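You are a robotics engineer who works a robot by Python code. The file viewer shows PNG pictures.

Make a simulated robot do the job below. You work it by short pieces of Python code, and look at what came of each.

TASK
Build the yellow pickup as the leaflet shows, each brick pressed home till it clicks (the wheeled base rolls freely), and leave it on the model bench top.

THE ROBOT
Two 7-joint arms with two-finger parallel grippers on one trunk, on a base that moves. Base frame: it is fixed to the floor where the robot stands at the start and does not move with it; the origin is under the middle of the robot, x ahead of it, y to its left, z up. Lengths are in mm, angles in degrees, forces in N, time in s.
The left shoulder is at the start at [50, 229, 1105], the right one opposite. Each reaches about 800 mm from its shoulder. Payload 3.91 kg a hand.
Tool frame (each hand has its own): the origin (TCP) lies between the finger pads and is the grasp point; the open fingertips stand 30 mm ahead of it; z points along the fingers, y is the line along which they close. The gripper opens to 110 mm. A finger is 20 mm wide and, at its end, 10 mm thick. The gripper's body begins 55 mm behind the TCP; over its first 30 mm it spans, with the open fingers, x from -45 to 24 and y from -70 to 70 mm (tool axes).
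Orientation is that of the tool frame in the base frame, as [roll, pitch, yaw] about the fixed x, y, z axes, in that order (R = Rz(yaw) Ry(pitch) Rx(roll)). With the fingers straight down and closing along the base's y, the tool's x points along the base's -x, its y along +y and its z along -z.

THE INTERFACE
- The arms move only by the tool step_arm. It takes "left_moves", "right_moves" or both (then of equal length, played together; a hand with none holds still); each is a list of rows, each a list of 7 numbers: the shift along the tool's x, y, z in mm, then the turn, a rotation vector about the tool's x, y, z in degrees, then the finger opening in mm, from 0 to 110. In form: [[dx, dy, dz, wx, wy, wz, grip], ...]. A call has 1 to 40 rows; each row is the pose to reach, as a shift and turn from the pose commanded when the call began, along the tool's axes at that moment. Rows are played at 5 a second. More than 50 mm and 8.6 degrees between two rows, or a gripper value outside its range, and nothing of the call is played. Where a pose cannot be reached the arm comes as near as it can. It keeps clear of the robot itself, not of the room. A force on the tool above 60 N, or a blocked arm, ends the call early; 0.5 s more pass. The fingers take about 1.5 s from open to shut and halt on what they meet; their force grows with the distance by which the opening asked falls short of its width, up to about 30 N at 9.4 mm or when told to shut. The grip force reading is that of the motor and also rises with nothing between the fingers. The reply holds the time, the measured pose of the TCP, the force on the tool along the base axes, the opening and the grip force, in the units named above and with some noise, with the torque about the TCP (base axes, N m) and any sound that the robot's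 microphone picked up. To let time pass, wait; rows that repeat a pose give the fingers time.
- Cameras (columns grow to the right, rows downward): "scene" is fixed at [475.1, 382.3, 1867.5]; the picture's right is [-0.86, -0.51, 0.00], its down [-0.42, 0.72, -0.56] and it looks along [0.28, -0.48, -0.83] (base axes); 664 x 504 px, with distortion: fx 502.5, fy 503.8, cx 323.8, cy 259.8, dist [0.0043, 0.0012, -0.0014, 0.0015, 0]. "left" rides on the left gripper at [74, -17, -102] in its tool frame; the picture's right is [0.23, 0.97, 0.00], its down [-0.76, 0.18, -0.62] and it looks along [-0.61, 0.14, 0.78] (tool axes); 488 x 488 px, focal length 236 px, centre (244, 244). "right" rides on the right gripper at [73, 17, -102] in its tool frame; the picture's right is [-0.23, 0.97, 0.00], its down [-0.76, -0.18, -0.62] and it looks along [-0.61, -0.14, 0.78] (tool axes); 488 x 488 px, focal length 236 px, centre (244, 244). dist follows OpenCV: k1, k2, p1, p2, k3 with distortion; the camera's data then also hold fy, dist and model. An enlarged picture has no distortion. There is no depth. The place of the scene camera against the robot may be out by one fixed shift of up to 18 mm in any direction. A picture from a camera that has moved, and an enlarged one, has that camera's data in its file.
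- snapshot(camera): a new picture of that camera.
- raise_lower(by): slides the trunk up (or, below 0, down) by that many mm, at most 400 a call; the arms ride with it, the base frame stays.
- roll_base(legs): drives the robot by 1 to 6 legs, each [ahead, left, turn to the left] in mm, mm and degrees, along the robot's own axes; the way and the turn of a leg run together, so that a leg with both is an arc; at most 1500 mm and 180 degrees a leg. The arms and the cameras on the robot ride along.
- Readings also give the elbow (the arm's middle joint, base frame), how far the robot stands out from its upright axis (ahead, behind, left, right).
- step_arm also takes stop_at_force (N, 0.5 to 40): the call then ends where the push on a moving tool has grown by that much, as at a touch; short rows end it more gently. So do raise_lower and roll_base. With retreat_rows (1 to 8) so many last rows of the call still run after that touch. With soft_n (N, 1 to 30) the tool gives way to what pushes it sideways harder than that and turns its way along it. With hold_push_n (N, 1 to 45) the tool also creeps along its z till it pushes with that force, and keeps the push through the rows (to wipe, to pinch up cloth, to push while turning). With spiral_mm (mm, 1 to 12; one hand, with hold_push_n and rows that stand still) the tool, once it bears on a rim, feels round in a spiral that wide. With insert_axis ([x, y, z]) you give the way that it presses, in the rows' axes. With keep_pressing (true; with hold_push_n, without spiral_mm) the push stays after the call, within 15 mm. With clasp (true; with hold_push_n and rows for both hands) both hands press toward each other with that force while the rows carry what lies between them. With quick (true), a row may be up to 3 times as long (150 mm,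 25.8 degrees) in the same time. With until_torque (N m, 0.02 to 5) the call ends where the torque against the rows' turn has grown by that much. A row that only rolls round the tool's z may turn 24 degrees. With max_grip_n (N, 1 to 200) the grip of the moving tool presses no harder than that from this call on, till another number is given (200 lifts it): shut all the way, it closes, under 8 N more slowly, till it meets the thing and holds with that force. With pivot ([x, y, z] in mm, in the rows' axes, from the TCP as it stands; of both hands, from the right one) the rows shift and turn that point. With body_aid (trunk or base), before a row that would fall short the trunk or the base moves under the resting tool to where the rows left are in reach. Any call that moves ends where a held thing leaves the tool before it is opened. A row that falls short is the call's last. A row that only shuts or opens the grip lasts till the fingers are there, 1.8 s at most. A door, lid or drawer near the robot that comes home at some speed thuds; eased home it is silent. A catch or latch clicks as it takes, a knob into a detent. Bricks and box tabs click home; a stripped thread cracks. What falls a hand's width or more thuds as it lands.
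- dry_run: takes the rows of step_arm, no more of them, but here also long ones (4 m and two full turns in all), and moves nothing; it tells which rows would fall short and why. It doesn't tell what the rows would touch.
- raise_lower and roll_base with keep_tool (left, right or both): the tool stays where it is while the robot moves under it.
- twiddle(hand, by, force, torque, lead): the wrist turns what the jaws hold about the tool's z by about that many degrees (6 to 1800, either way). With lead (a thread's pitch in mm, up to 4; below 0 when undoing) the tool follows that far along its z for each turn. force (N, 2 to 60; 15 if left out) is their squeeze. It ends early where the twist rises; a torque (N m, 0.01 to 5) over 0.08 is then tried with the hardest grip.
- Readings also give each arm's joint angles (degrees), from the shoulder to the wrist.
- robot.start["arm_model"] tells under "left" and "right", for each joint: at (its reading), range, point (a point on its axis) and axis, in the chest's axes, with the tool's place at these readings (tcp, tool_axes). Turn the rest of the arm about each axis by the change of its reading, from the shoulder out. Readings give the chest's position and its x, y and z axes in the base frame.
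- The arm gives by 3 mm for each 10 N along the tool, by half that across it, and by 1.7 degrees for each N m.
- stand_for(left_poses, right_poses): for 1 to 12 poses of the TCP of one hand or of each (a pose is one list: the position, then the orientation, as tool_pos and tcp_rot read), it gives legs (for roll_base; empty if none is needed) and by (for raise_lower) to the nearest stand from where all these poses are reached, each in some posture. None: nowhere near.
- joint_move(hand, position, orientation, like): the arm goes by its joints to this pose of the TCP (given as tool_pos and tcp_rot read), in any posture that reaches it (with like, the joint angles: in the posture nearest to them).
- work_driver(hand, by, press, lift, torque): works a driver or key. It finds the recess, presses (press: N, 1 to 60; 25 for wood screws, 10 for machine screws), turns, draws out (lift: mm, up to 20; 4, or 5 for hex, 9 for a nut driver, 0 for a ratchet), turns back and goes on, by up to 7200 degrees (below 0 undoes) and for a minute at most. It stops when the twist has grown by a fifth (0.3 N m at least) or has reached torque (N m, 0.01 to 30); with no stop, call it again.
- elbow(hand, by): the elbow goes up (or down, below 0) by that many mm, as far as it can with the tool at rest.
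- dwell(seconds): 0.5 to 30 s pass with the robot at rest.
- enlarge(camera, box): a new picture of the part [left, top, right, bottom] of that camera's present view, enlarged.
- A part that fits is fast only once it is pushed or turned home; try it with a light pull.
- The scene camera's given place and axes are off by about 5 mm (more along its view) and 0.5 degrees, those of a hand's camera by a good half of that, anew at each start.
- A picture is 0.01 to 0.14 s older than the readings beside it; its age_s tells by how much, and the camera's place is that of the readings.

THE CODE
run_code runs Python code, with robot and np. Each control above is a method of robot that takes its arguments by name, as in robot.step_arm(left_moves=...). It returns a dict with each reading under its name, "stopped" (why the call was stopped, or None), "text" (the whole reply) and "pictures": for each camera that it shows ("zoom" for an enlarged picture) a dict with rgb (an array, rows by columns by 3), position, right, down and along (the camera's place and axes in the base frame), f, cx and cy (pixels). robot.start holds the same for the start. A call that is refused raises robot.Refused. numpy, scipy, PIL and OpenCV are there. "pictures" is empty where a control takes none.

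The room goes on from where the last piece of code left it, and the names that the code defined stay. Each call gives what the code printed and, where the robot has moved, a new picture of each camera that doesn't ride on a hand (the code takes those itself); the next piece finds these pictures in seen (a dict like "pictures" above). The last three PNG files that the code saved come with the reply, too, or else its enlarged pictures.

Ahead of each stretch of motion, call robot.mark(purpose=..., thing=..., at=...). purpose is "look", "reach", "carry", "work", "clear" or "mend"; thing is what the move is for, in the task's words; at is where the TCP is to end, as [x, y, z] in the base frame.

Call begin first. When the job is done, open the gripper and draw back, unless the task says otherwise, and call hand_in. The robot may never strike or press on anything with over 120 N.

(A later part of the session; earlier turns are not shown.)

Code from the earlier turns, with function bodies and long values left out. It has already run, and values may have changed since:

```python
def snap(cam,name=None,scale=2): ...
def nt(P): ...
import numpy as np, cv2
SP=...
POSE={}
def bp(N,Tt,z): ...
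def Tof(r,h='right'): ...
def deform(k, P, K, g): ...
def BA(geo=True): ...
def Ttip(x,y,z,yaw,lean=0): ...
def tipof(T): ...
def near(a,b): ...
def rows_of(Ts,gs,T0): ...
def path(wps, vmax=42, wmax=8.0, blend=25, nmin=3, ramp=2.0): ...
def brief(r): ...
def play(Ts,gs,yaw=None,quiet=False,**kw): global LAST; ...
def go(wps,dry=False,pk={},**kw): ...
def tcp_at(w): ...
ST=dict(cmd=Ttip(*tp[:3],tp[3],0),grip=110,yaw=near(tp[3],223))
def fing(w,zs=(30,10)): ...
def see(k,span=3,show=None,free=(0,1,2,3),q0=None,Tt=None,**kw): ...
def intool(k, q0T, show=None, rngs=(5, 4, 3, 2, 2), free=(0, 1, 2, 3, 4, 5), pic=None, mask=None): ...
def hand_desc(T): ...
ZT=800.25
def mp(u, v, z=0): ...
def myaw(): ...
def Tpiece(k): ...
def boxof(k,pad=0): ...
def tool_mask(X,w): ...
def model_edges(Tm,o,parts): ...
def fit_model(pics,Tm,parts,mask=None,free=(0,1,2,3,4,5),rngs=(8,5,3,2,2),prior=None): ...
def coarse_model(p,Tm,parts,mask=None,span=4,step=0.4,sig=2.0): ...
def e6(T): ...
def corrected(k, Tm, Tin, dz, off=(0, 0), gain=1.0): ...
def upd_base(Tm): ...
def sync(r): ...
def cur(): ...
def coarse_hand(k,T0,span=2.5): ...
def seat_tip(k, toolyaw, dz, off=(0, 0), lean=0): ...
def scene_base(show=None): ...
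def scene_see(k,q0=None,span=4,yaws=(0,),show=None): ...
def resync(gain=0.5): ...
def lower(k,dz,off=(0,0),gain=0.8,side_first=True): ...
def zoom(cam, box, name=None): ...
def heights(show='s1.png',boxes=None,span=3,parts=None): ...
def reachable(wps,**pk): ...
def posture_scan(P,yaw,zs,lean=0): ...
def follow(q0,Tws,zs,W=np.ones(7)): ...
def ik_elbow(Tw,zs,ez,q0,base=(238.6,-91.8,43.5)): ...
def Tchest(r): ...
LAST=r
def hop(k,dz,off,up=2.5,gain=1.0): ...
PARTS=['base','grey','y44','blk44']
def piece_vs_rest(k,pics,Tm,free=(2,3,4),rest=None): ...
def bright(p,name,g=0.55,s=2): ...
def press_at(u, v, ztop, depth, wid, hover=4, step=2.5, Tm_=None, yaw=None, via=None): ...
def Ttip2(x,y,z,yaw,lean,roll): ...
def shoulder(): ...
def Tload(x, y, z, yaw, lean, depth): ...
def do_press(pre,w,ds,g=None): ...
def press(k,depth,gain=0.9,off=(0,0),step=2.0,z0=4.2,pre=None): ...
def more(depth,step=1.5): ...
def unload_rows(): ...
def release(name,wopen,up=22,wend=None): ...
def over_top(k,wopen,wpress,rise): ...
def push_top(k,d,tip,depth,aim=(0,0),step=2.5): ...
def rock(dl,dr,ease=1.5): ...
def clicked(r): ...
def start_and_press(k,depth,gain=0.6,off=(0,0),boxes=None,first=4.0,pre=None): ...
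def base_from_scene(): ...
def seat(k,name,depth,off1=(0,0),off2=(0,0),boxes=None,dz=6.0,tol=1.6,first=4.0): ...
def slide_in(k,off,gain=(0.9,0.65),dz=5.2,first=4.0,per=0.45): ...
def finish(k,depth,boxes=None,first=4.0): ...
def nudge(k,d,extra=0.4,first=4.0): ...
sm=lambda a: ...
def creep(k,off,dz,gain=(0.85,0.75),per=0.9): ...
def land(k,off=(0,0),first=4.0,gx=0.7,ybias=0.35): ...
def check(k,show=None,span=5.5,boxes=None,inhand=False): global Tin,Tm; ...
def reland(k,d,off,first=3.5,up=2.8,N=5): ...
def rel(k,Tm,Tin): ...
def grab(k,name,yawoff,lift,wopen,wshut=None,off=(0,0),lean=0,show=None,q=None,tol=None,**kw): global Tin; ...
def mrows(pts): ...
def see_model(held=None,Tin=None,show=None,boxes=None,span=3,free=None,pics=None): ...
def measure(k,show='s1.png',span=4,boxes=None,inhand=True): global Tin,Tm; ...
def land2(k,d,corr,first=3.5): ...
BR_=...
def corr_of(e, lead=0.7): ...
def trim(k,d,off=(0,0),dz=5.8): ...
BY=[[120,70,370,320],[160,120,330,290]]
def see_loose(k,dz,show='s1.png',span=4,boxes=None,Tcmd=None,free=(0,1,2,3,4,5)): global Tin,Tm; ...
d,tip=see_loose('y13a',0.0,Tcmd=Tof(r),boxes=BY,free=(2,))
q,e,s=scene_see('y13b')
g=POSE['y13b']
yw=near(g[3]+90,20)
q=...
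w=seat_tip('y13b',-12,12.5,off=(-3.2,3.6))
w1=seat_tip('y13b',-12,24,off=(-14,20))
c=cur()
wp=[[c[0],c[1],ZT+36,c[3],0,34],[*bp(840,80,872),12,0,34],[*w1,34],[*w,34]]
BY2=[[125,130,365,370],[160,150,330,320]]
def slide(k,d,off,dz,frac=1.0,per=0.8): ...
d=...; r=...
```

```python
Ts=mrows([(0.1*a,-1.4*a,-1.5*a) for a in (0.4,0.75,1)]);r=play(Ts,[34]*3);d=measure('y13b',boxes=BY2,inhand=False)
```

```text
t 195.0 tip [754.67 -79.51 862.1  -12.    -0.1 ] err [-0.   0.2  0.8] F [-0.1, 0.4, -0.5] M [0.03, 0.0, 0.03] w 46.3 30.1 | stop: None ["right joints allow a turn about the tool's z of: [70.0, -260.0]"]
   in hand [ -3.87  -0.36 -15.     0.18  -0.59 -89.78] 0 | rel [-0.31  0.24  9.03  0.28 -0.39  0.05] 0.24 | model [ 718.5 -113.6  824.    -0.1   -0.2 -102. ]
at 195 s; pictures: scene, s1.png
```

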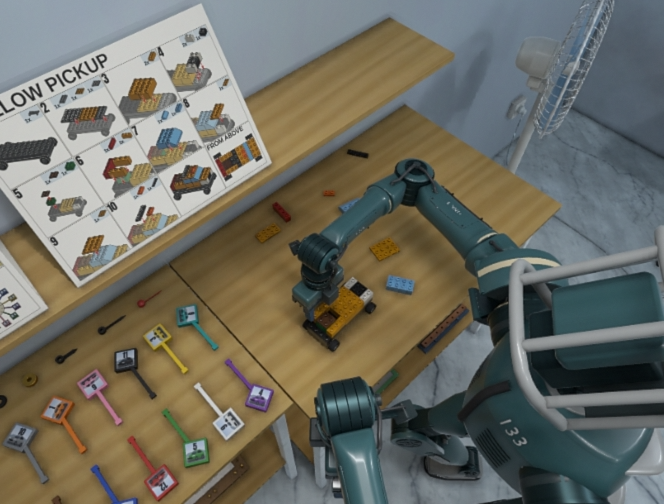

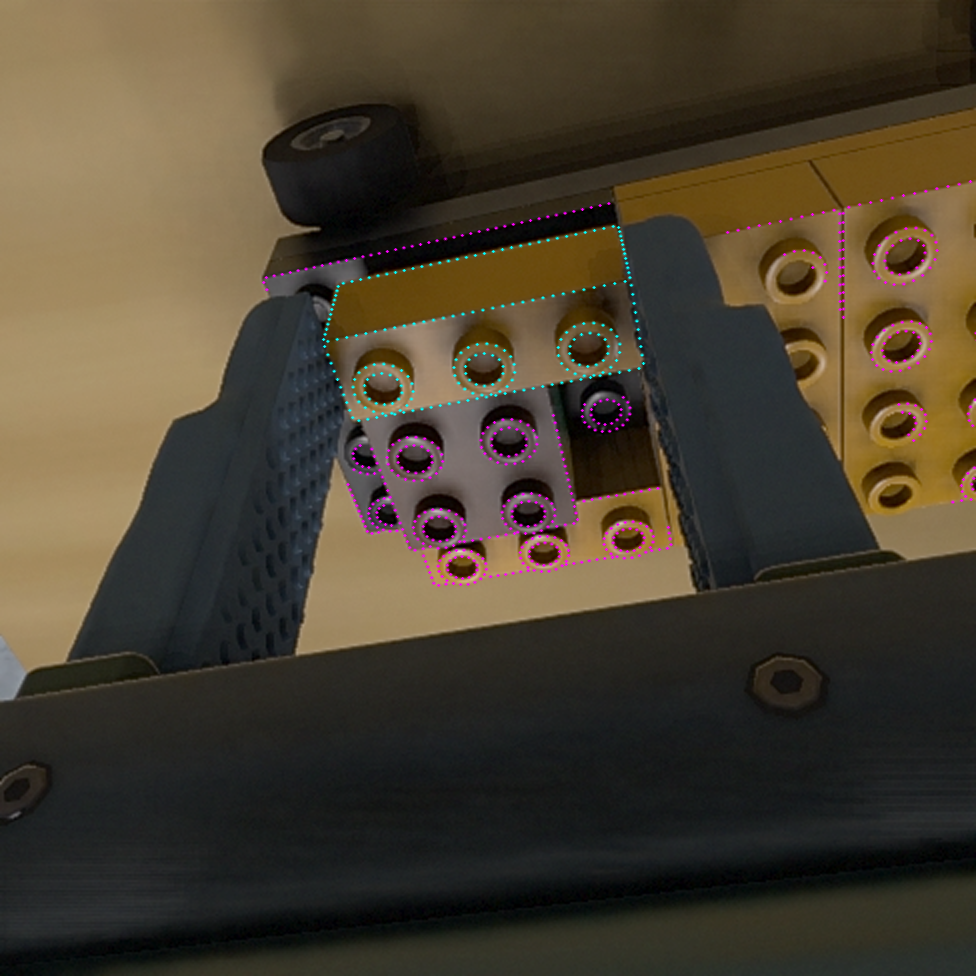

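```python
Ts=mrows([(0.35,-0.3,0),(0.35,-0.3,0),(0.35,-0.3,3),(0.35,0.2,6.5),(0.35,0.2,6.5)])
r=play(Ts,[34,53,53,53,22]);resync()
d,tip=see_loose('y13b',3.4,boxes=BY2,show='s2.png')
if max(abs(d[0]),abs(d[1]))<0.6 and d[2]<4.0 and abs(d[3])<2.5:
    r=push_top('y13b',d,tip,10.5,aim=(-0.5,4.4),step=2)
    d,tip=see_loose('y13b',0.0,Tcmd=Tof(r),boxes=BY2,free=(2,))
```

```text
t 197.0 tip [754.37 -78.81 867.5  -11.9   -0.1 ] err [-0.4  1.2 -0.3] F [0.5, 0.7, -0.5] M [0.02, 0.0, 0.01] w 22.7 0.0 | stop: None ["right joints allow a turn about the tool's z of: [70.0, -260.0]"]
   rel [-0.23 -0.58  2.98  1.61 -1.05 -0.42] 0.21 0.22 tips from seat [-0.63  4.62 29.32]
t 199.0 tip [754.84 -80.54 862.6  -12.4    0.1 ] err [ 0.4 -1.   8.3] F [0.1, 0.5, 14.5] M [0.04, 0.0, -0.04] w 22.7 0.1 | stop: None ["right joints allow a turn about the tool's z of: [70.0, -260.0]", 'heard: click']
   rel [ 0.   -0.    0.01  0.    0.   -0.  ] 0.62 0.22 tips from seat [ 0.78  4.7  23.65]
at 199 s; pictures: scene, s2.png, s1.png
```

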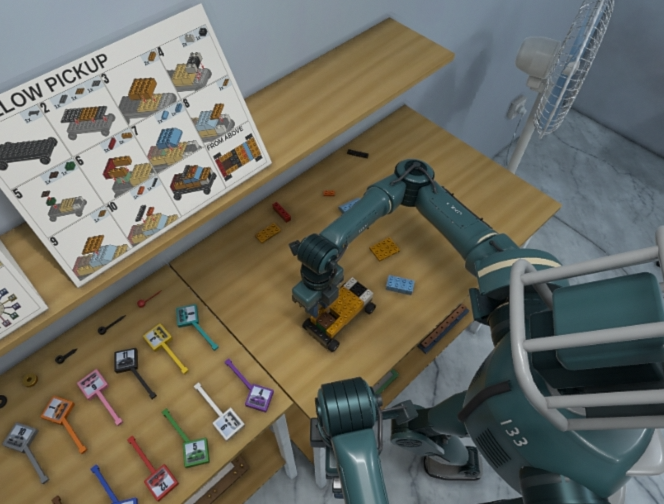

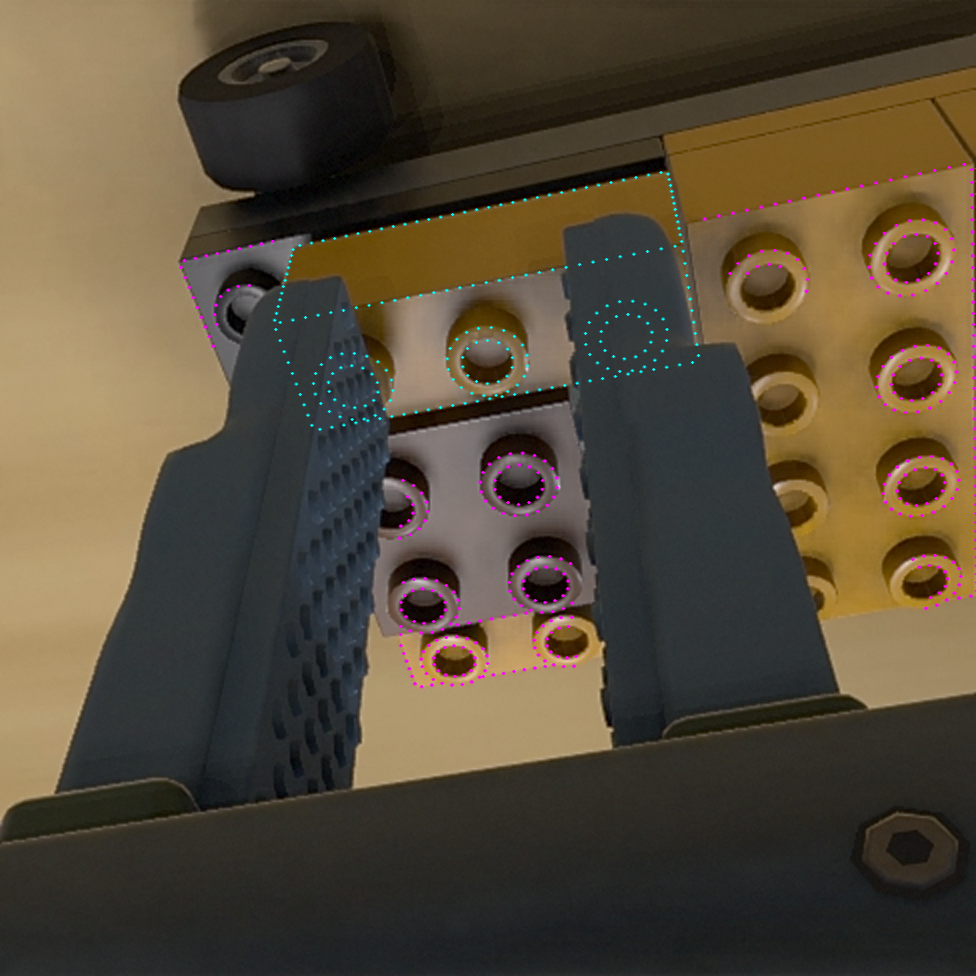

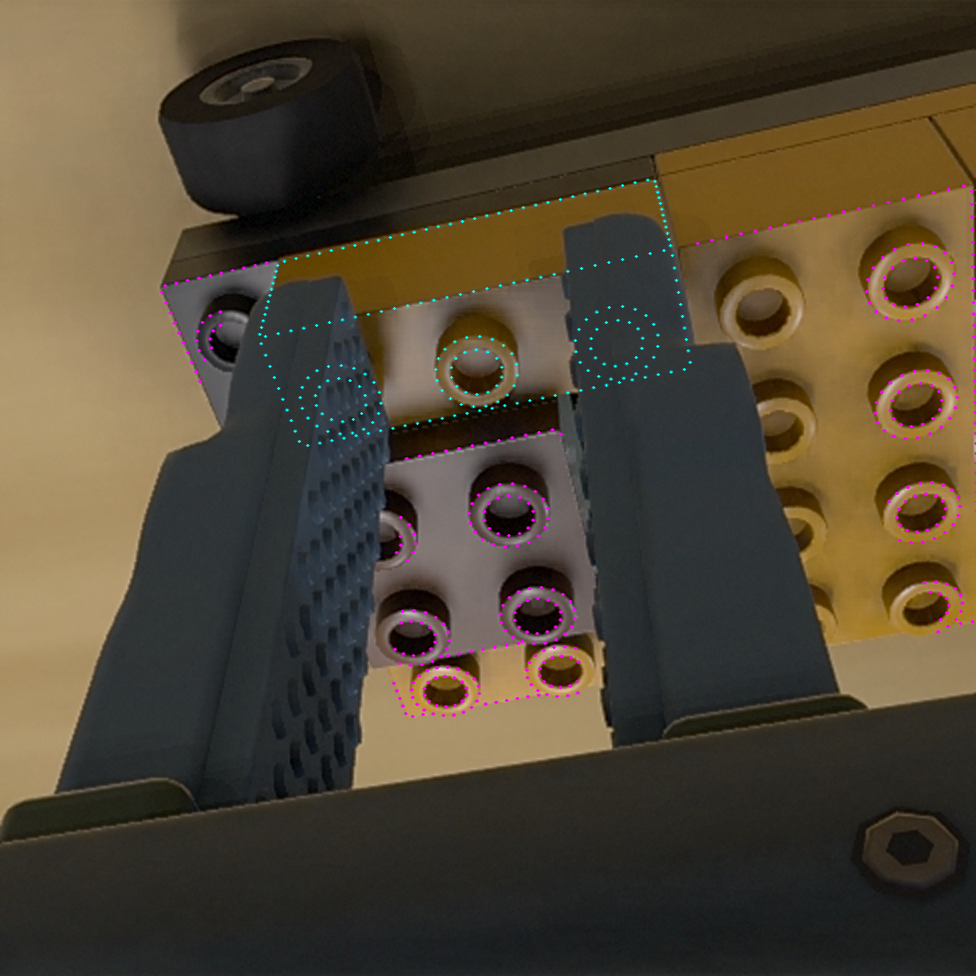

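```python
import inspect
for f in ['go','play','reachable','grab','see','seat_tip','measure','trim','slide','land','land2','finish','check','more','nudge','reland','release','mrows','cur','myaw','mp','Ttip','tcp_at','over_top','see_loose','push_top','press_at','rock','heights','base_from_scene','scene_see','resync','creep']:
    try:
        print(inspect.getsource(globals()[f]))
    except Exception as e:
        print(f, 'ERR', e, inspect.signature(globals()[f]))
print(ST); print(PARTS); print({k:np.round(v,1) for k,v in POSE.items()})
```

```text
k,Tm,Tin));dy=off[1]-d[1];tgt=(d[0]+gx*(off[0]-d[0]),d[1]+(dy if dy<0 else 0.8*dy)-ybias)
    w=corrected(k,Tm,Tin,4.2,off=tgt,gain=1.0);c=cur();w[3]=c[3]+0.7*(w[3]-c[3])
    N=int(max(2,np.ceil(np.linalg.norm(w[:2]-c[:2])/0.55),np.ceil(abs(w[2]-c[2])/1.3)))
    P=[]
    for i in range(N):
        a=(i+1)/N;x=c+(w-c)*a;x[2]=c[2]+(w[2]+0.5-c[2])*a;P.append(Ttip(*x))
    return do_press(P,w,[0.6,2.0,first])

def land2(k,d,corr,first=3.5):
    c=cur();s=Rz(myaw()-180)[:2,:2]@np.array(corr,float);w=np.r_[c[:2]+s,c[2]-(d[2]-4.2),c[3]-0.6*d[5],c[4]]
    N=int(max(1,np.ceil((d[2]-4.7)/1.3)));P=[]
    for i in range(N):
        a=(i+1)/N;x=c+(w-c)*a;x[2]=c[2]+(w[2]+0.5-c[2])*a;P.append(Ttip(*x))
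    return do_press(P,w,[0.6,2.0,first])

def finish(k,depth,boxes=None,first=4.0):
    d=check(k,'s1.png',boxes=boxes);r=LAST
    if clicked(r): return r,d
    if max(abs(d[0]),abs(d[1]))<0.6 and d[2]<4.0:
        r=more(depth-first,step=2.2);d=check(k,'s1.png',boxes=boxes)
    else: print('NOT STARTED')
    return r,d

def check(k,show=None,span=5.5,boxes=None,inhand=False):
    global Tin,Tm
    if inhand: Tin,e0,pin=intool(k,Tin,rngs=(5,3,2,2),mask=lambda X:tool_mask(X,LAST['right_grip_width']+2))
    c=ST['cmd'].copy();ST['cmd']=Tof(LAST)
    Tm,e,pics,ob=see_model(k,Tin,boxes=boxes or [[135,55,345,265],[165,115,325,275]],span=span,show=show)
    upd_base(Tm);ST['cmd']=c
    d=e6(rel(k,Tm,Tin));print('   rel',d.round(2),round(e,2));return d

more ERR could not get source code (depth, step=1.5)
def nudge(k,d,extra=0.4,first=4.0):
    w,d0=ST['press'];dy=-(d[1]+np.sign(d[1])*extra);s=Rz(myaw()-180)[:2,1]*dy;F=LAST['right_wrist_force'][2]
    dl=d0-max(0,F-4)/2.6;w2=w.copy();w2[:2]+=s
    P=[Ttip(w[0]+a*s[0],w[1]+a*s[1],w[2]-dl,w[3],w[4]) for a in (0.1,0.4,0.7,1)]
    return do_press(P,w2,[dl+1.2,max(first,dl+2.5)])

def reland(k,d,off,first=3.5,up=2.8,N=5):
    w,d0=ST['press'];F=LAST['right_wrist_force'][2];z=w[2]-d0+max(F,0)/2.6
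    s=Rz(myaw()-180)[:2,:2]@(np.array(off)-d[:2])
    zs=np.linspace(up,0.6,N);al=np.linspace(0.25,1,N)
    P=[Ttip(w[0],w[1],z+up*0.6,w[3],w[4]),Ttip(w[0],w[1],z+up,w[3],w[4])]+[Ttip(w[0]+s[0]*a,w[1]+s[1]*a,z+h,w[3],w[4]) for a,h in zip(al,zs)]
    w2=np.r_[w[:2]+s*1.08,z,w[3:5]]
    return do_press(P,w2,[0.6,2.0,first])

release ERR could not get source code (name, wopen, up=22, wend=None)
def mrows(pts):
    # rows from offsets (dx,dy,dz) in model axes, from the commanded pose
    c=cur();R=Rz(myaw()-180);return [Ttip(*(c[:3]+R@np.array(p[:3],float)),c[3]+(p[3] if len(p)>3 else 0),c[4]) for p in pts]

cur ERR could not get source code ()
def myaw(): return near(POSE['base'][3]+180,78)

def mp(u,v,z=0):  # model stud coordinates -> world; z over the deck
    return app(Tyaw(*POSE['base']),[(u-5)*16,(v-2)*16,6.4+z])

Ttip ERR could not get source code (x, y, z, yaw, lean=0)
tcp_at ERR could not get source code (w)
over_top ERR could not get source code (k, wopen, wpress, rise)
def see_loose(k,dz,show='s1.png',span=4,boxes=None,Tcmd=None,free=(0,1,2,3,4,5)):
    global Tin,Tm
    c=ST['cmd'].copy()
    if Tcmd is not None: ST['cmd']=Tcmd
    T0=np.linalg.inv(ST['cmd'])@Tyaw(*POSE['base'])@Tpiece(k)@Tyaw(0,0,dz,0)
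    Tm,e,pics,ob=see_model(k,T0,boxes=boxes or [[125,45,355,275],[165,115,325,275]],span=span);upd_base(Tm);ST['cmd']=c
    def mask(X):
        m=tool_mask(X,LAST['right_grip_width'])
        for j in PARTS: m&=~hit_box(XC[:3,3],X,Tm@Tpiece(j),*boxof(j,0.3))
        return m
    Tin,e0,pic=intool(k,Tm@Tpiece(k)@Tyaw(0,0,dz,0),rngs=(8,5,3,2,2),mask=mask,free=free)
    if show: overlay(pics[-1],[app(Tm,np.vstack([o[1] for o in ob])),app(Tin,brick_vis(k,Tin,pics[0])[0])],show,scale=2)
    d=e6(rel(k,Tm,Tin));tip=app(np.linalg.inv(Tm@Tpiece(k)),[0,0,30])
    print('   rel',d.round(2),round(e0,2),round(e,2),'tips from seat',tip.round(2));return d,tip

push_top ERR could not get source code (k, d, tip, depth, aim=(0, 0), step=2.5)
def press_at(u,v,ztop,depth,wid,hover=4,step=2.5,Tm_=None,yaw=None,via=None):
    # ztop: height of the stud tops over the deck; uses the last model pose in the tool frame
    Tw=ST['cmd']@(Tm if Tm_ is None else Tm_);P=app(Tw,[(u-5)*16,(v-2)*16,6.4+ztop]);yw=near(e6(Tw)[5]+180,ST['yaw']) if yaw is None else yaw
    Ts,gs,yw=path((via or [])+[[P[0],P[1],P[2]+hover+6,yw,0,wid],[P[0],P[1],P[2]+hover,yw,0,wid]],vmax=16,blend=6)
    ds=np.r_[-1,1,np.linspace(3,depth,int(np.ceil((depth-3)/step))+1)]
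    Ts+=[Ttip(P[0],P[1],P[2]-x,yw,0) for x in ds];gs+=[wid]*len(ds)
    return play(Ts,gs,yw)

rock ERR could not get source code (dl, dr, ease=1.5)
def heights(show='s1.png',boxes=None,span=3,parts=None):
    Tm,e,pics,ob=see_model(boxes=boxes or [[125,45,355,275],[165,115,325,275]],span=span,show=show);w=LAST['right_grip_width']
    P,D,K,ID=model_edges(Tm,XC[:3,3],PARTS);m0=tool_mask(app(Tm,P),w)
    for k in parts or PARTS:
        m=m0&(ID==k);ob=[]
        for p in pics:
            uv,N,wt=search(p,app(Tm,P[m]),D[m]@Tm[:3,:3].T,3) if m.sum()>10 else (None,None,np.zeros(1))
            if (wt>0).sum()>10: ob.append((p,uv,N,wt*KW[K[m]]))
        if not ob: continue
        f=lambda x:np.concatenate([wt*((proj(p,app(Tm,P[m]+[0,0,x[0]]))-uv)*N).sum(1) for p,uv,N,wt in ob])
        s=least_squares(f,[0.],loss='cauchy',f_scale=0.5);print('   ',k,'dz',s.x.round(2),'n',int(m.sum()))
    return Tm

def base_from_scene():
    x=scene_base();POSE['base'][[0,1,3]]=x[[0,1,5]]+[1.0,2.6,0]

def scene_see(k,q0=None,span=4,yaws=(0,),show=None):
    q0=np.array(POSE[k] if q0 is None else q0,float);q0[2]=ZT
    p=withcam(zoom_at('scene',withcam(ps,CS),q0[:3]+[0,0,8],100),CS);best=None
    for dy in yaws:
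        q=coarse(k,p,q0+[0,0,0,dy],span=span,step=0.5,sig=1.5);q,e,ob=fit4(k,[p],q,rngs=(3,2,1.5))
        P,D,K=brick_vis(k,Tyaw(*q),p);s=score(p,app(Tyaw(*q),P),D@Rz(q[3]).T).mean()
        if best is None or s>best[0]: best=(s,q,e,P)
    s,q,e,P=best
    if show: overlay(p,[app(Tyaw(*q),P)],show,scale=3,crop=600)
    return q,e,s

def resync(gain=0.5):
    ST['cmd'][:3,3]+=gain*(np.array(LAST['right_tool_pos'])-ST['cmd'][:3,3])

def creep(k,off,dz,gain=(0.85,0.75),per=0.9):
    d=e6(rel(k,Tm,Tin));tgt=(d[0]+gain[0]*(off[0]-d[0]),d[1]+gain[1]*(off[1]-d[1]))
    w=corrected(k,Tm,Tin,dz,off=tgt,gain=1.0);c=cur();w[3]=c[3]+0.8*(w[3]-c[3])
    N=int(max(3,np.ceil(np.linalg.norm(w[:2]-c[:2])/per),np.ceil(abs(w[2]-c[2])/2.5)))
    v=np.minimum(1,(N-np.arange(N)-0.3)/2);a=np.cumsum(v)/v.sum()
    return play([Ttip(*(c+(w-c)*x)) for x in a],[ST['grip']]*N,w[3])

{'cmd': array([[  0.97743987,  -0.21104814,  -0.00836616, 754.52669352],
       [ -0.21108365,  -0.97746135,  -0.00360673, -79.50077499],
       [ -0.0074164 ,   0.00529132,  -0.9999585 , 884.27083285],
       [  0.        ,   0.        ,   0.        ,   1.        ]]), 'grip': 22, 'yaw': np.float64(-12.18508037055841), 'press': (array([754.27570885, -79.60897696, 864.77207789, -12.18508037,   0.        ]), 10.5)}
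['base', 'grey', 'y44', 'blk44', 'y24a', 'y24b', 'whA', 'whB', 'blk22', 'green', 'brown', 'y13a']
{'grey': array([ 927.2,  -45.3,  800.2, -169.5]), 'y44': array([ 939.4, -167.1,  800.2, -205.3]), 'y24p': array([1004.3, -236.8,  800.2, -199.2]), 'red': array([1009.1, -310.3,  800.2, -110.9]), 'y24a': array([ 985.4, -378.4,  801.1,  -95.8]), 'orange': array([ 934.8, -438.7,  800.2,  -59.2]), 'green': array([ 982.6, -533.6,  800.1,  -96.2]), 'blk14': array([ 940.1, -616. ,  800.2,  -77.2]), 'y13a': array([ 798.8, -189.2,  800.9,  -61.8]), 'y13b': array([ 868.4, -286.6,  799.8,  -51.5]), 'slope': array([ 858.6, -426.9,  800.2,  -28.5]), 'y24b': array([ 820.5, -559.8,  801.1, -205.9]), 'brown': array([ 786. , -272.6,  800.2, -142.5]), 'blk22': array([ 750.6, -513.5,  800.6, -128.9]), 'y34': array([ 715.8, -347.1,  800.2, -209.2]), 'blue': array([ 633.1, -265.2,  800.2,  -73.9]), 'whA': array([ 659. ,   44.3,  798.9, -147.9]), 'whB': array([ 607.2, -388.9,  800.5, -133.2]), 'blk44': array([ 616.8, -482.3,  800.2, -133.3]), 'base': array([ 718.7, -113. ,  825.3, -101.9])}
at 199 s; pictures: none, as the robot has not moved
```

```python
PARTS.append('y13b')
print({k:SP[k] for k in ['red','blue','slope','y24p','y34','blk14','orange','green','brown','y13a']})
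for k in ['red','blue','slope','y24p','y34','blk14','orange']:
    q,e,s=scene_see(k);print(k,q.round(1),(q-POSE[k]).round(1),round(e,2),round(s,1),np.round(nt(q),0))
print(cur(),LAST['right_elbow'] if 'right_elbow' in LAST else list(LAST.keys()))
snap('scene','sc.png')
```

```text
{'red': (1, 4, 18.73), 'blue': (2, 4, 18.73), 'slope': (2, 4, 18.73), 'y24p': (2, 4, 5.81), 'y34': (3, 4, 5.81), 'blk14': (1, 4, 5.81), 'orange': (1, 2, 5.81), 'green': (2, 2, 18.73), 'brown': (2, 2, 5.81), 'y13a': (3, 1, 18.73)}
Traceback (most recent call last):
  File "code108", line 4, in <module>
    q,e,s=scene_see(k);print(k,q.round(1),(q-POSE[k]).round(1),round(e,2),round(s,1),np.round(nt(q),0))
                                                                                              ~~^^^
  File "code11", line 2, in nt
    def nt(P): return (round(float(P@n),1),round(float(P@t),1),round(float(P[2]),1))
                                   ~^~
ValueError: matmul: Input operand 1 has a mismatch in its core dimension 0, with gufunc signature (n?,k),(k,m?)->(n?,m?) (size 3 is different from 4)
at 199 s; pictures: 616_zoom.png
```

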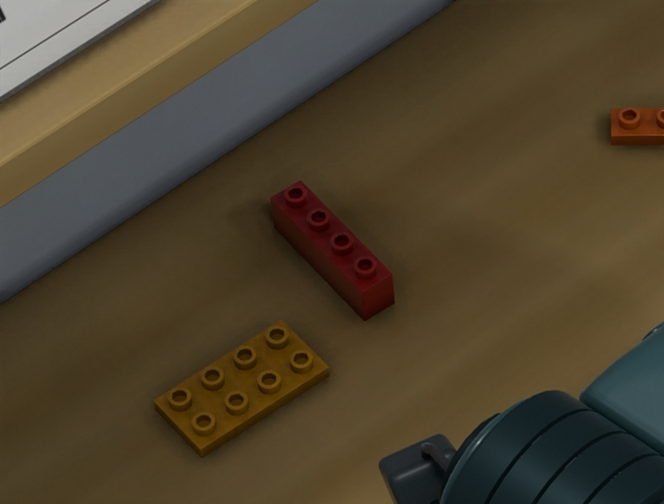

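```python
for k in ['red','blue','slope','y24p','y34','blk14','orange']:
    q,e,s=scene_see(k);print(k,q.round(1),(q-POSE[k]).round(1),round(e,2),round(s,1),nt(q[:3]))
print(cur(),list(LAST.keys()))
snap('scene','sc.png')
```

```text
red [1009.2 -310.3  800.2 -110.9] [ 0. -0.  0.  0.] 0.19 6.6 (1055.6, -18.3, 800.2)
blue [ 633.  -265.2  800.2  -73.9] [-0.1  0.1  0.  -0. ] 0.19 7.3 (681.7, -79.2, 800.2)
slope [ 858.8 -427.   800.2  -28.3] [ 0.1 -0.   0.   0.2] 0.22 3.5 (943.5, -172.1, 800.2)
y24p [1004.3 -236.8  800.2 -199.3] [ 0. -0.  0. -0.] 0.16 7.1 (1030.6, 51.0, 800.2)
y34 [ 715.8 -347.   800.2 -209.2] [-0.  0.  0.  0.] 0.17 7.4 (784.0, -134.9, 800.2)
blk14 [ 940.1 -616.   800.2  -77.2] [ 0. -0.  0.  0.] 0.31 7.1 (1074.0, -331.1, 800.2)
orange [ 934.7 -438.7  800.2  -59. ] [-0.   0.   0.   0.2] 0.23 7.2 (1019.7, -162.3, 800.2)
[754.27570885 -79.60897696 854.27207789 -12.18395611   0.42494419] ['stopped', 'text', 'time_s', 'left_tool_pos', 'left_tcp_rot', 'left_wrist_force', 'left_moment', 'left_grip_width', 'left_grip_force', 'left_joint angles', 'left_elbow', 'right_tool_pos', 'right_tcp_rot', 'right_wrist_force', 'right_moment', 'right_grip_width', 'right_grip_force', 'right_joint angles', 'right_elbow', "right joints allow a turn about the tool's z of", 'trunk travel left (down, up)', 'robot x, y, heading', 'stands out', 'chest position', 'chest axes', 'heard', 'pictures']
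at 199 s; pictures: sc.png
```

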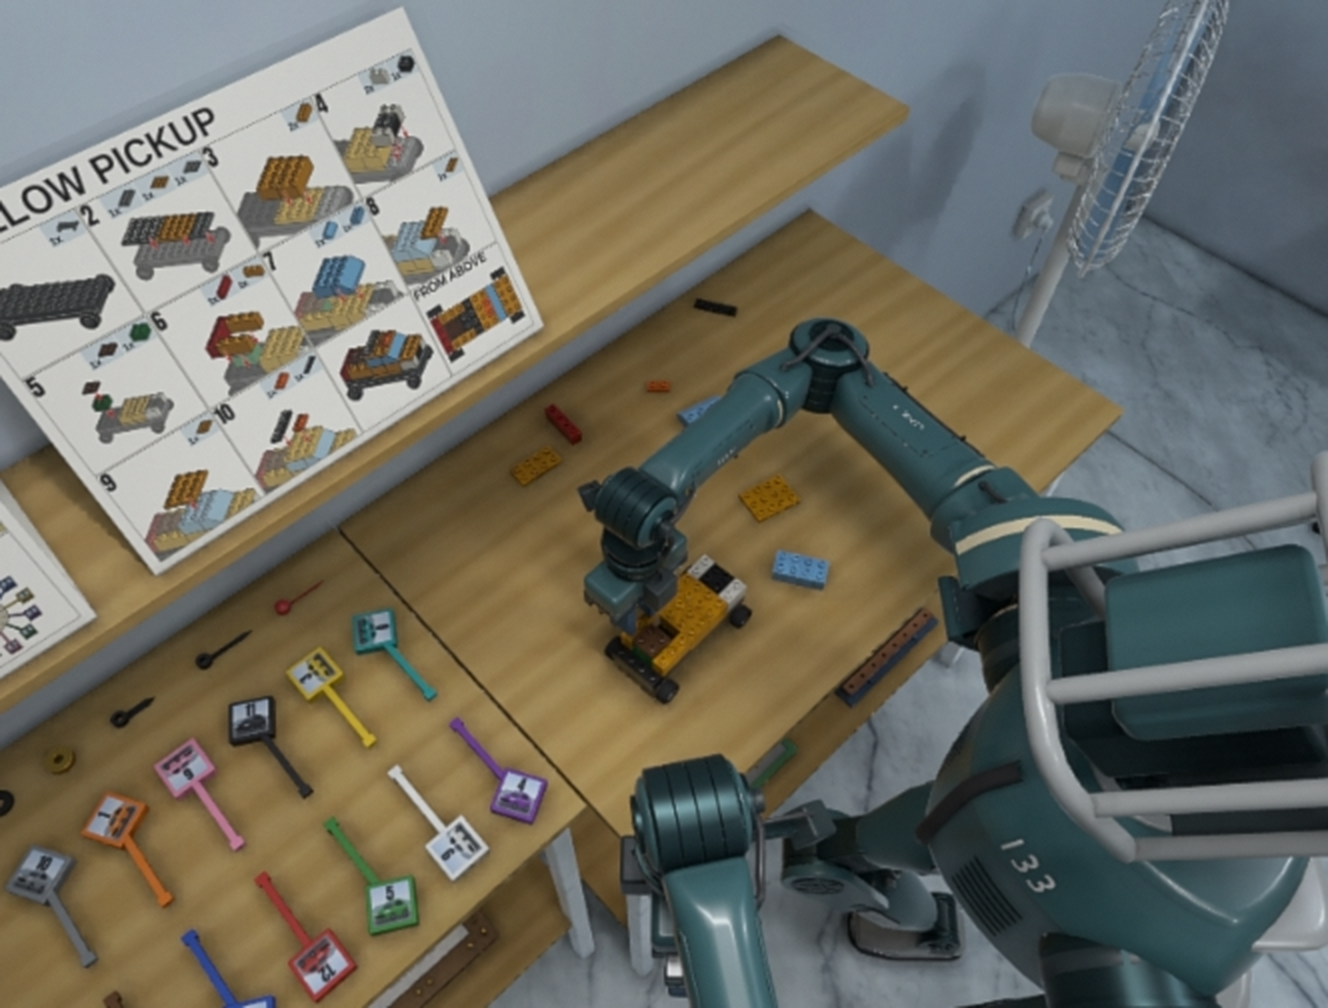

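```python
q=POSE['red'];c=cur()
yw=near(q[3]+180,60)
w1=[c[0],c[1],884,c[3],0,40];m=bp(870,90,838);
wps=[w1,[m[0],m[1],840,30,0,76],[q[0],q[1],ZT+33,yw,0,76],[q[0],q[1],ZT+4,yw,0,76]]
print(yw,reachable(wps,blend=30))
print(LAST['right_joint angles'],LAST["right joints allow a turn about the tool's z of"],LAST['trunk travel left (down, up)'],LAST['chest position'])
import dis
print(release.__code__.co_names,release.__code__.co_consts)
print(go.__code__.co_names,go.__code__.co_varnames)
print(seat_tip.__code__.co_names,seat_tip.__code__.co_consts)
```

```text
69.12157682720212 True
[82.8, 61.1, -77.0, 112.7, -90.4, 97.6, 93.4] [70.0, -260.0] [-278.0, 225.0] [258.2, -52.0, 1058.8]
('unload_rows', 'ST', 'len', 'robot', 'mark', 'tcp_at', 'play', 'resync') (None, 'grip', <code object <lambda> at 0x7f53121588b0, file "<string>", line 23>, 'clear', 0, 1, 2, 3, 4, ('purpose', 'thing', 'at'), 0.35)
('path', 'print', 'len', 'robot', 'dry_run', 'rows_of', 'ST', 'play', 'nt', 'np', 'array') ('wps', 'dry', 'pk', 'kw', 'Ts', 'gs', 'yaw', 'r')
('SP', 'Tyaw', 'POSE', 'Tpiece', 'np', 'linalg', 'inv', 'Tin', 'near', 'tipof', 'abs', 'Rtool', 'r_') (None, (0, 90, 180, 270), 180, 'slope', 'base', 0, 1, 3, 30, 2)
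at 199 s; pictures: scene
```

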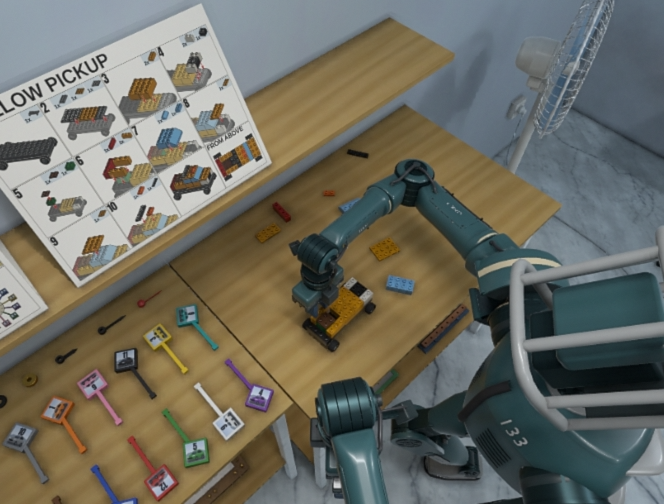

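```python
release('yellow 1x3 brick',22,up=18,wend=30)
q=POSE['red'];yw=near(q[3]+180,60);m=bp(875,80,838)
wps=[[m[0],m[1],838,30,0,76],[q[0],q[1],ZT+33,yw,0,76]]
if reachable(wps,blend=30):
    robot.mark(purpose='reach',thing='red 1x4 brick',at=tcp_at([q[0],q[1],ZT+4,yw,0]))
    r=go(wps,pk=dict(blend=30));resync()
    q,p=see('red',show='s1.png',span=5)
    snap('right','r.png')
```

```text
t 200.3 tip [755.3 -80.  878.6 -12.4  -0. ] err [ 1.  -0.4  0.9] F [0.0, -1.0, 0.6] M [0.03, 0.04, -0.01] w 30.6 0.1 | stop: None ["right joints allow a turn about the tool's z of: [70.0, -260.0]"]
t 203.3 tip [1007.27 -309.03  834.9    69.     -0.1 ] err [-1.8  1.2  1.6] F [-0.2, -0.1, -0.7] M [0.01, 0.04, -0.02] w 75.8 0.0 | stop: None ["right joints allow a turn about the tool's z of: [230.0, -110.0]"]
   rows 13 q [86.4, 53.5, -79.5, 32.2, -97.5, 92.2, -60.9] elbow (770.6, -121.3, 1045.9)
  see red [1011.38 -308.95  799.14 -110.77] moved [ 2.25  1.3  -1.09  0.11] e 0.23
at 203 s; pictures: scene, s1.png, r.png
```

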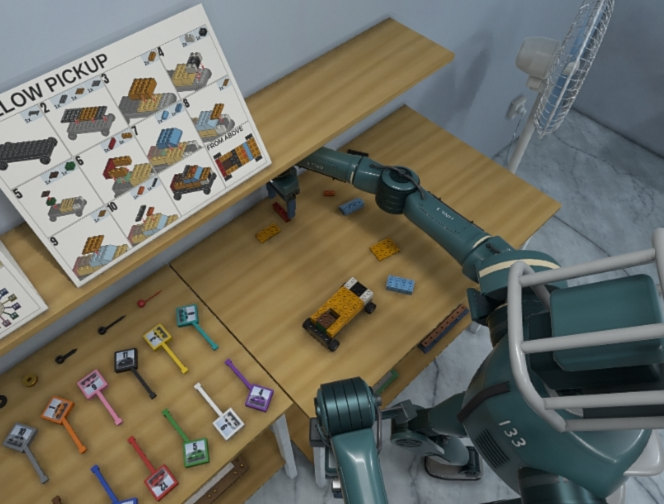

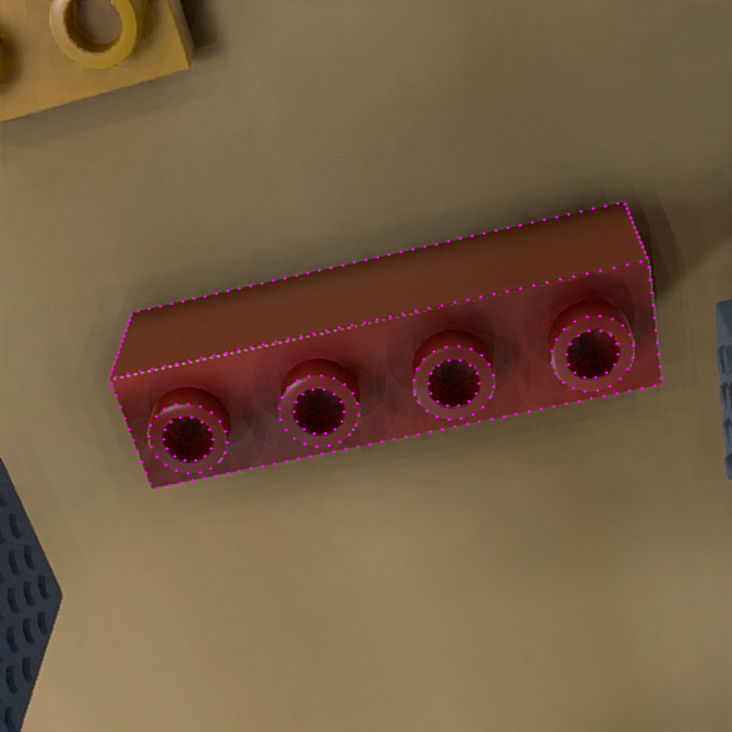

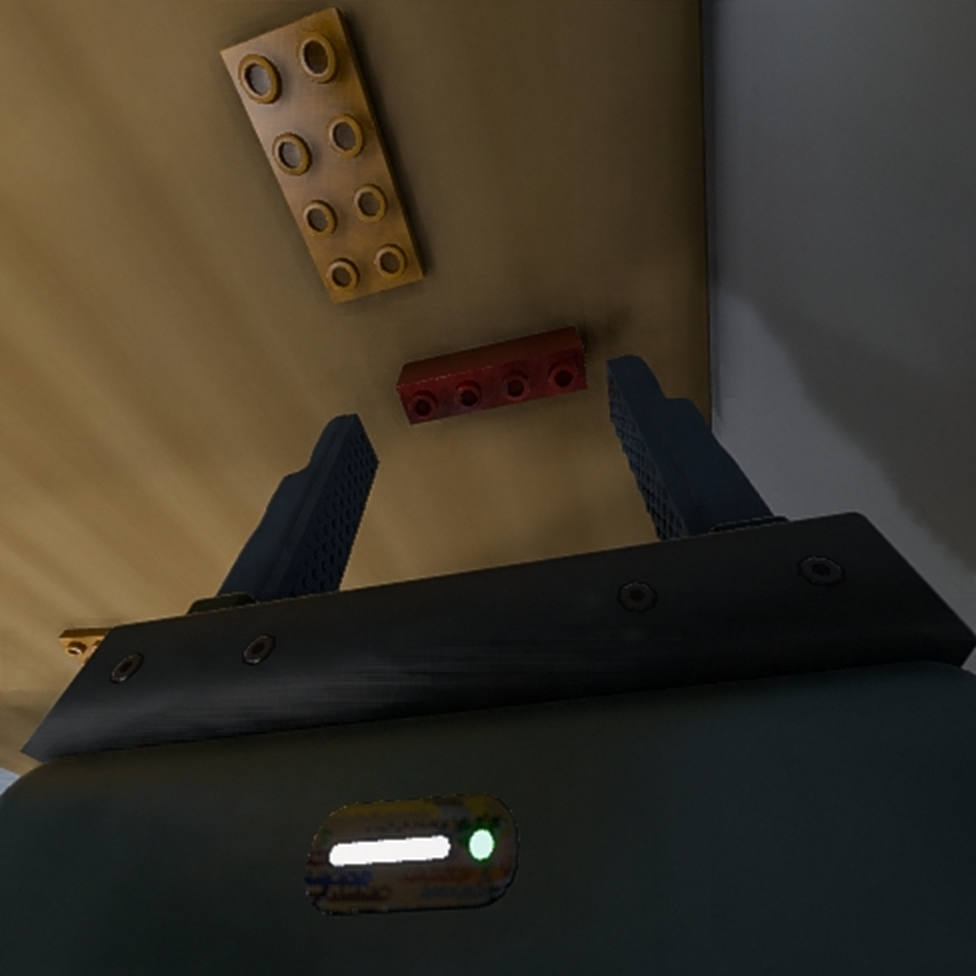

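```python
r=grab('red','red 1x4 brick',180,4.0,76,wshut=50,q=q,off=(2.8,0))
base_from_scene();print(POSE['base'])
s=seat_tip('red',78,9.5,off=(-3,0));print(s,nt(s[:3]))
```

```text
t 205.4 tip [1013.62 -306.69  802.4    69.1    -0.1 ] err [ 1.1 -0.4 -0.7] F [-0.5, 0.1, 0.5] M [0.0, -0.01, 0.0] w 62.8 29.9 | stop: None ["right joints allow a turn about the tool's z of: [230.0, -100.0]"]
   gripped [ -1.88   0.14  -2.83  -0.54   0.19 179.79] 0.3
   scene base [ 717.64 -114.41 -101.95] was [ 718.67 -113.01 -101.9 ] 0.2
[ 718.64451623 -111.81330263  825.28186216 -101.94853528]
[734.68939647 -36.62122025 851.00107741  78.25870033   0.        ] (716.0, 168.6, 851.0)
at 205 s; pictures: scene, hand.png
```

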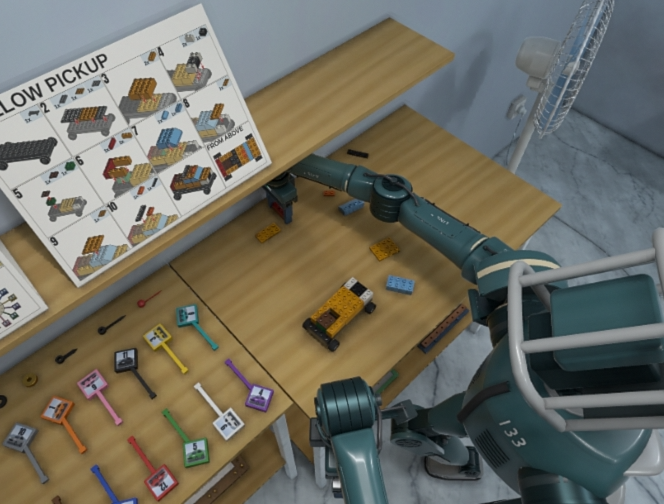

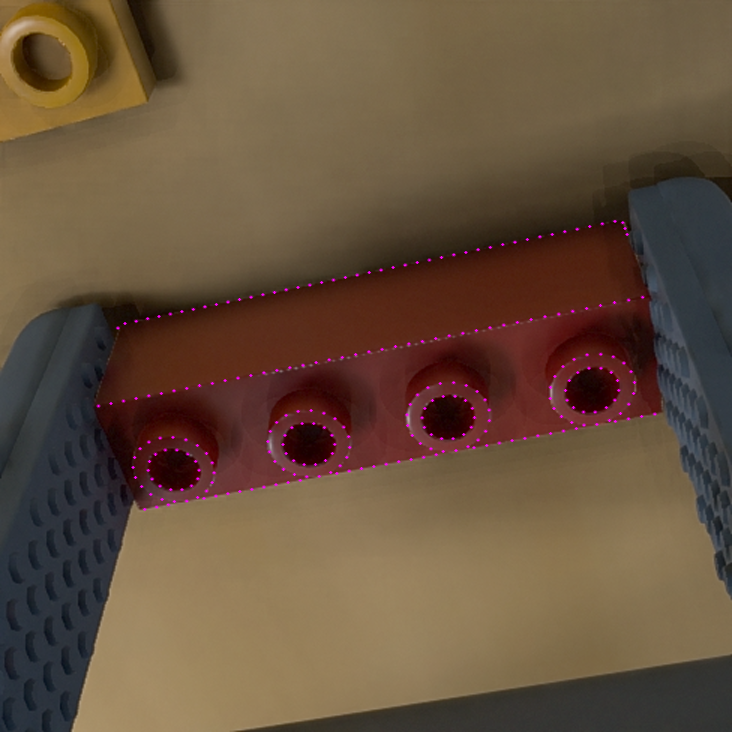

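```python
c=cur();m0=bp(1040,-5,826);m1=bp(885,150,834);m2=bp(790,198,853);m3=bp(718,190,855)
wps=[[c[0],c[1],822,c[3],0,50],[*m1,74,0,50],[*m2,77,0,50],[*m3,78.2,0,50],[*s,50]]
if reachable(wps,blend=22):
    robot.mark(purpose='carry',thing='red 1x4 brick',at=tcp_at(s))
    r=go(wps,pk=dict(blend=22,ramp=3));resync()
    d=measure('red',boxes=BR_,span=5)
```

```text
t 208.5 tip [735.69 -39.28 850.    78.1   -0.4 ] err [ 1.  -2.9 -1. ] F [0.1, 0.1, -0.7] M [0.0, 0.02, 0.01] w 62.8 29.7 | stop: None ["right joints allow a turn about the tool's z of: [160.0, -180.0]"]
   rows 14 q [85.1, 54.5, -80.3, 112.9, -90.4, 95.9, 9.8] elbow (772.8, -129.7, 1036.1)
   in hand [  -1.5    -0.17   -2.4     0.11    0.43 -179.78] 0.35 | rel [-1.63  2.49  9.78  0.01  0.83  0.27] 0.23 | model [ 717.5 -111.6  825.4    0.1   -0.4 -101.8]
at 209 s; pictures: scene, s1.png
```

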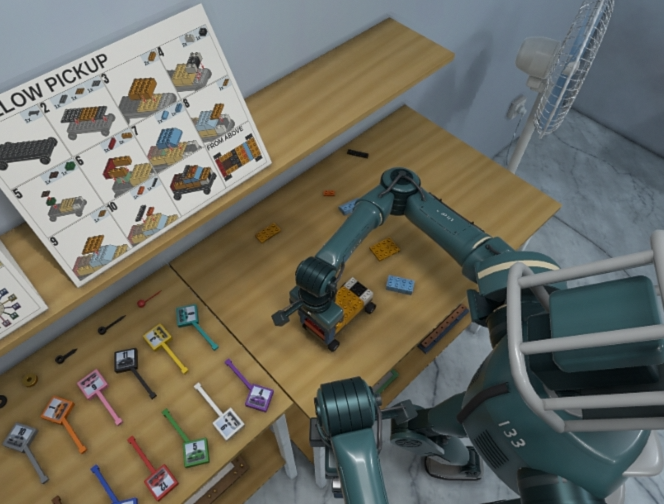

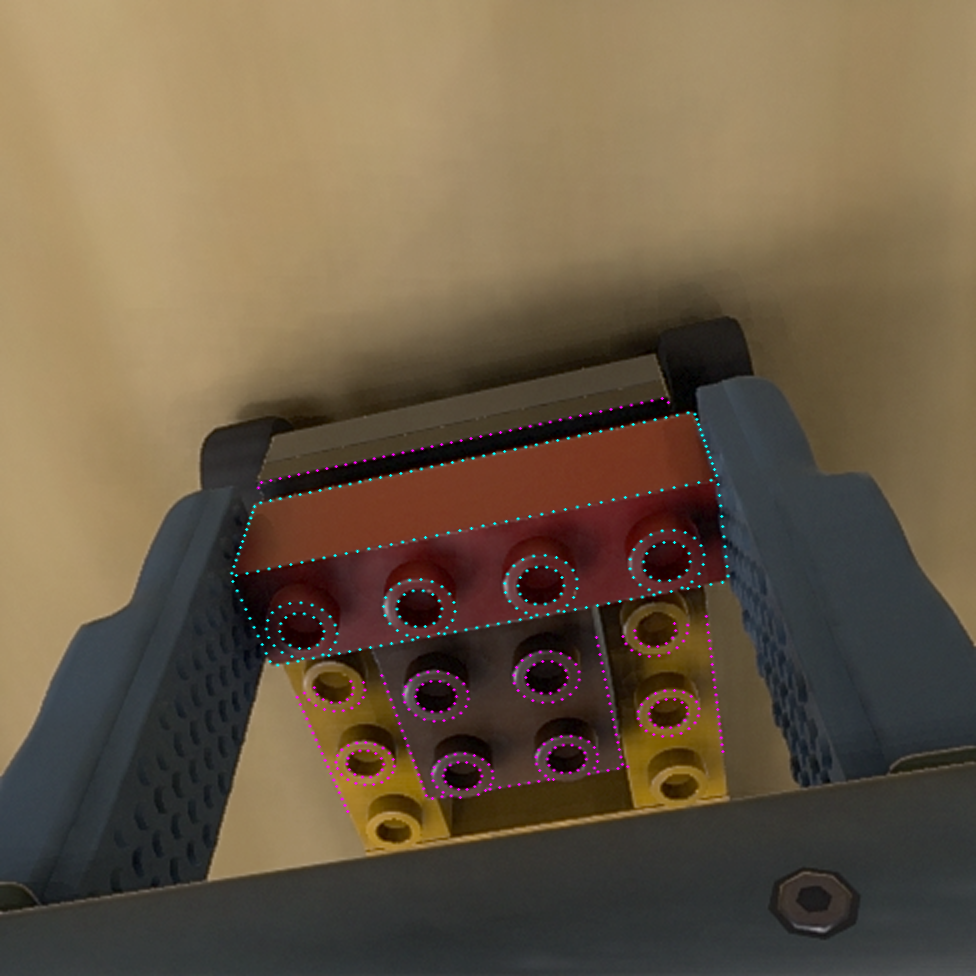

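```python
robot.mark(purpose='work',thing='red 1x4 brick',at=tcp_at(seat_tip('red',78,0)))
r=slide('red',d,(-0.6,0.25),5.8)
d=measure('red',boxes=BR_,span=3)
```

```text
t 209.6 tip [733.79 -38.88 845.8   78.1   -0.4 ] err [ 1.  -0.5 -0.7] F [0.2, 0.3, 0.7] M [-0.02, 0.01, -0.01] w 62.8 30.2 | stop: None ["right joints allow a turn about the tool's z of: [160.0, -180.0]"]
   in hand [  -1.37   -0.26   -2.18    0.25    0.5  -179.75] 0.39 | rel [-1.   -0.34  5.61  0.15  0.9   0.37] 0.21 | model [ 717.8 -111.9  825.9    0.1   -0.4 -102. ]
at 210 s; pictures: scene, s1.png
```

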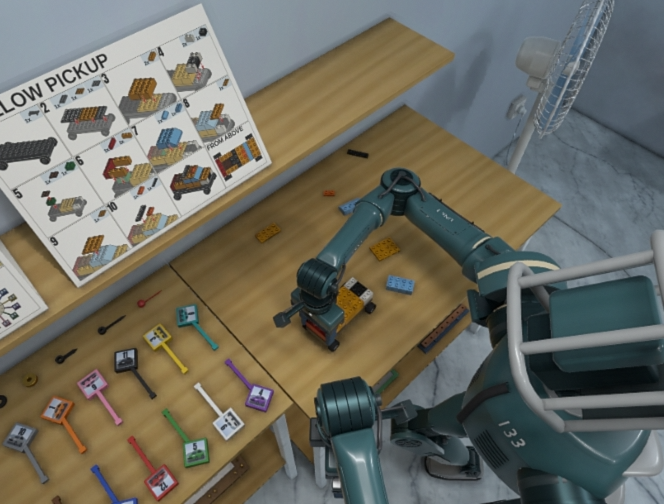

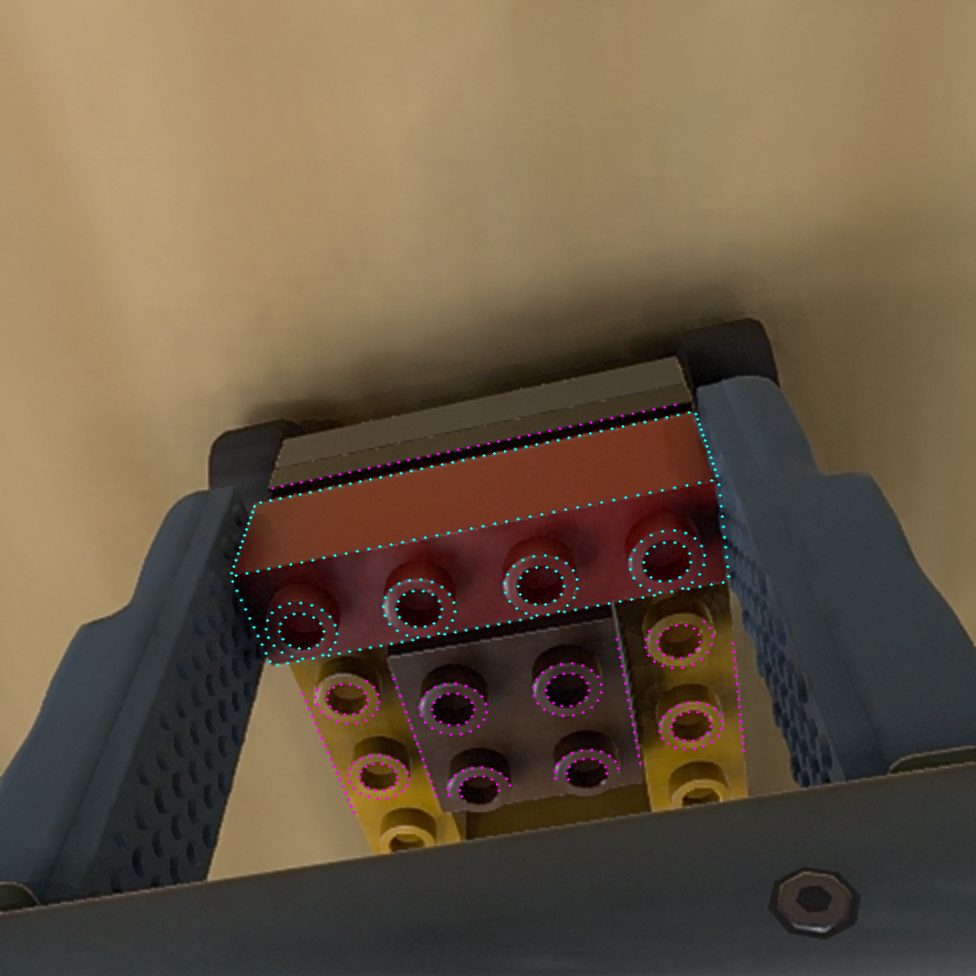

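```python
r=land2('red',d,(1.05,0.08),first=4.0)
r,d=finish('red',12,boxes=BR_,first=4.0)
```

```text
t 210.6 tip [733.38 -38.73 844.8   77.6   -0.2 ] err [0.5 0.8 3.7] F [-0.2, 0.4, 9.6] M [-0.1, 0.09, 0.01] w 62.8 30.3 | stop: None ["right joints allow a turn about the tool's z of: [160.0, -180.0]"]
   rel [-1.18 -0.43  4.5   0.55  0.7  -0.14] 0.23
NOT STARTED
at 211 s; pictures: scene, s1.png
```

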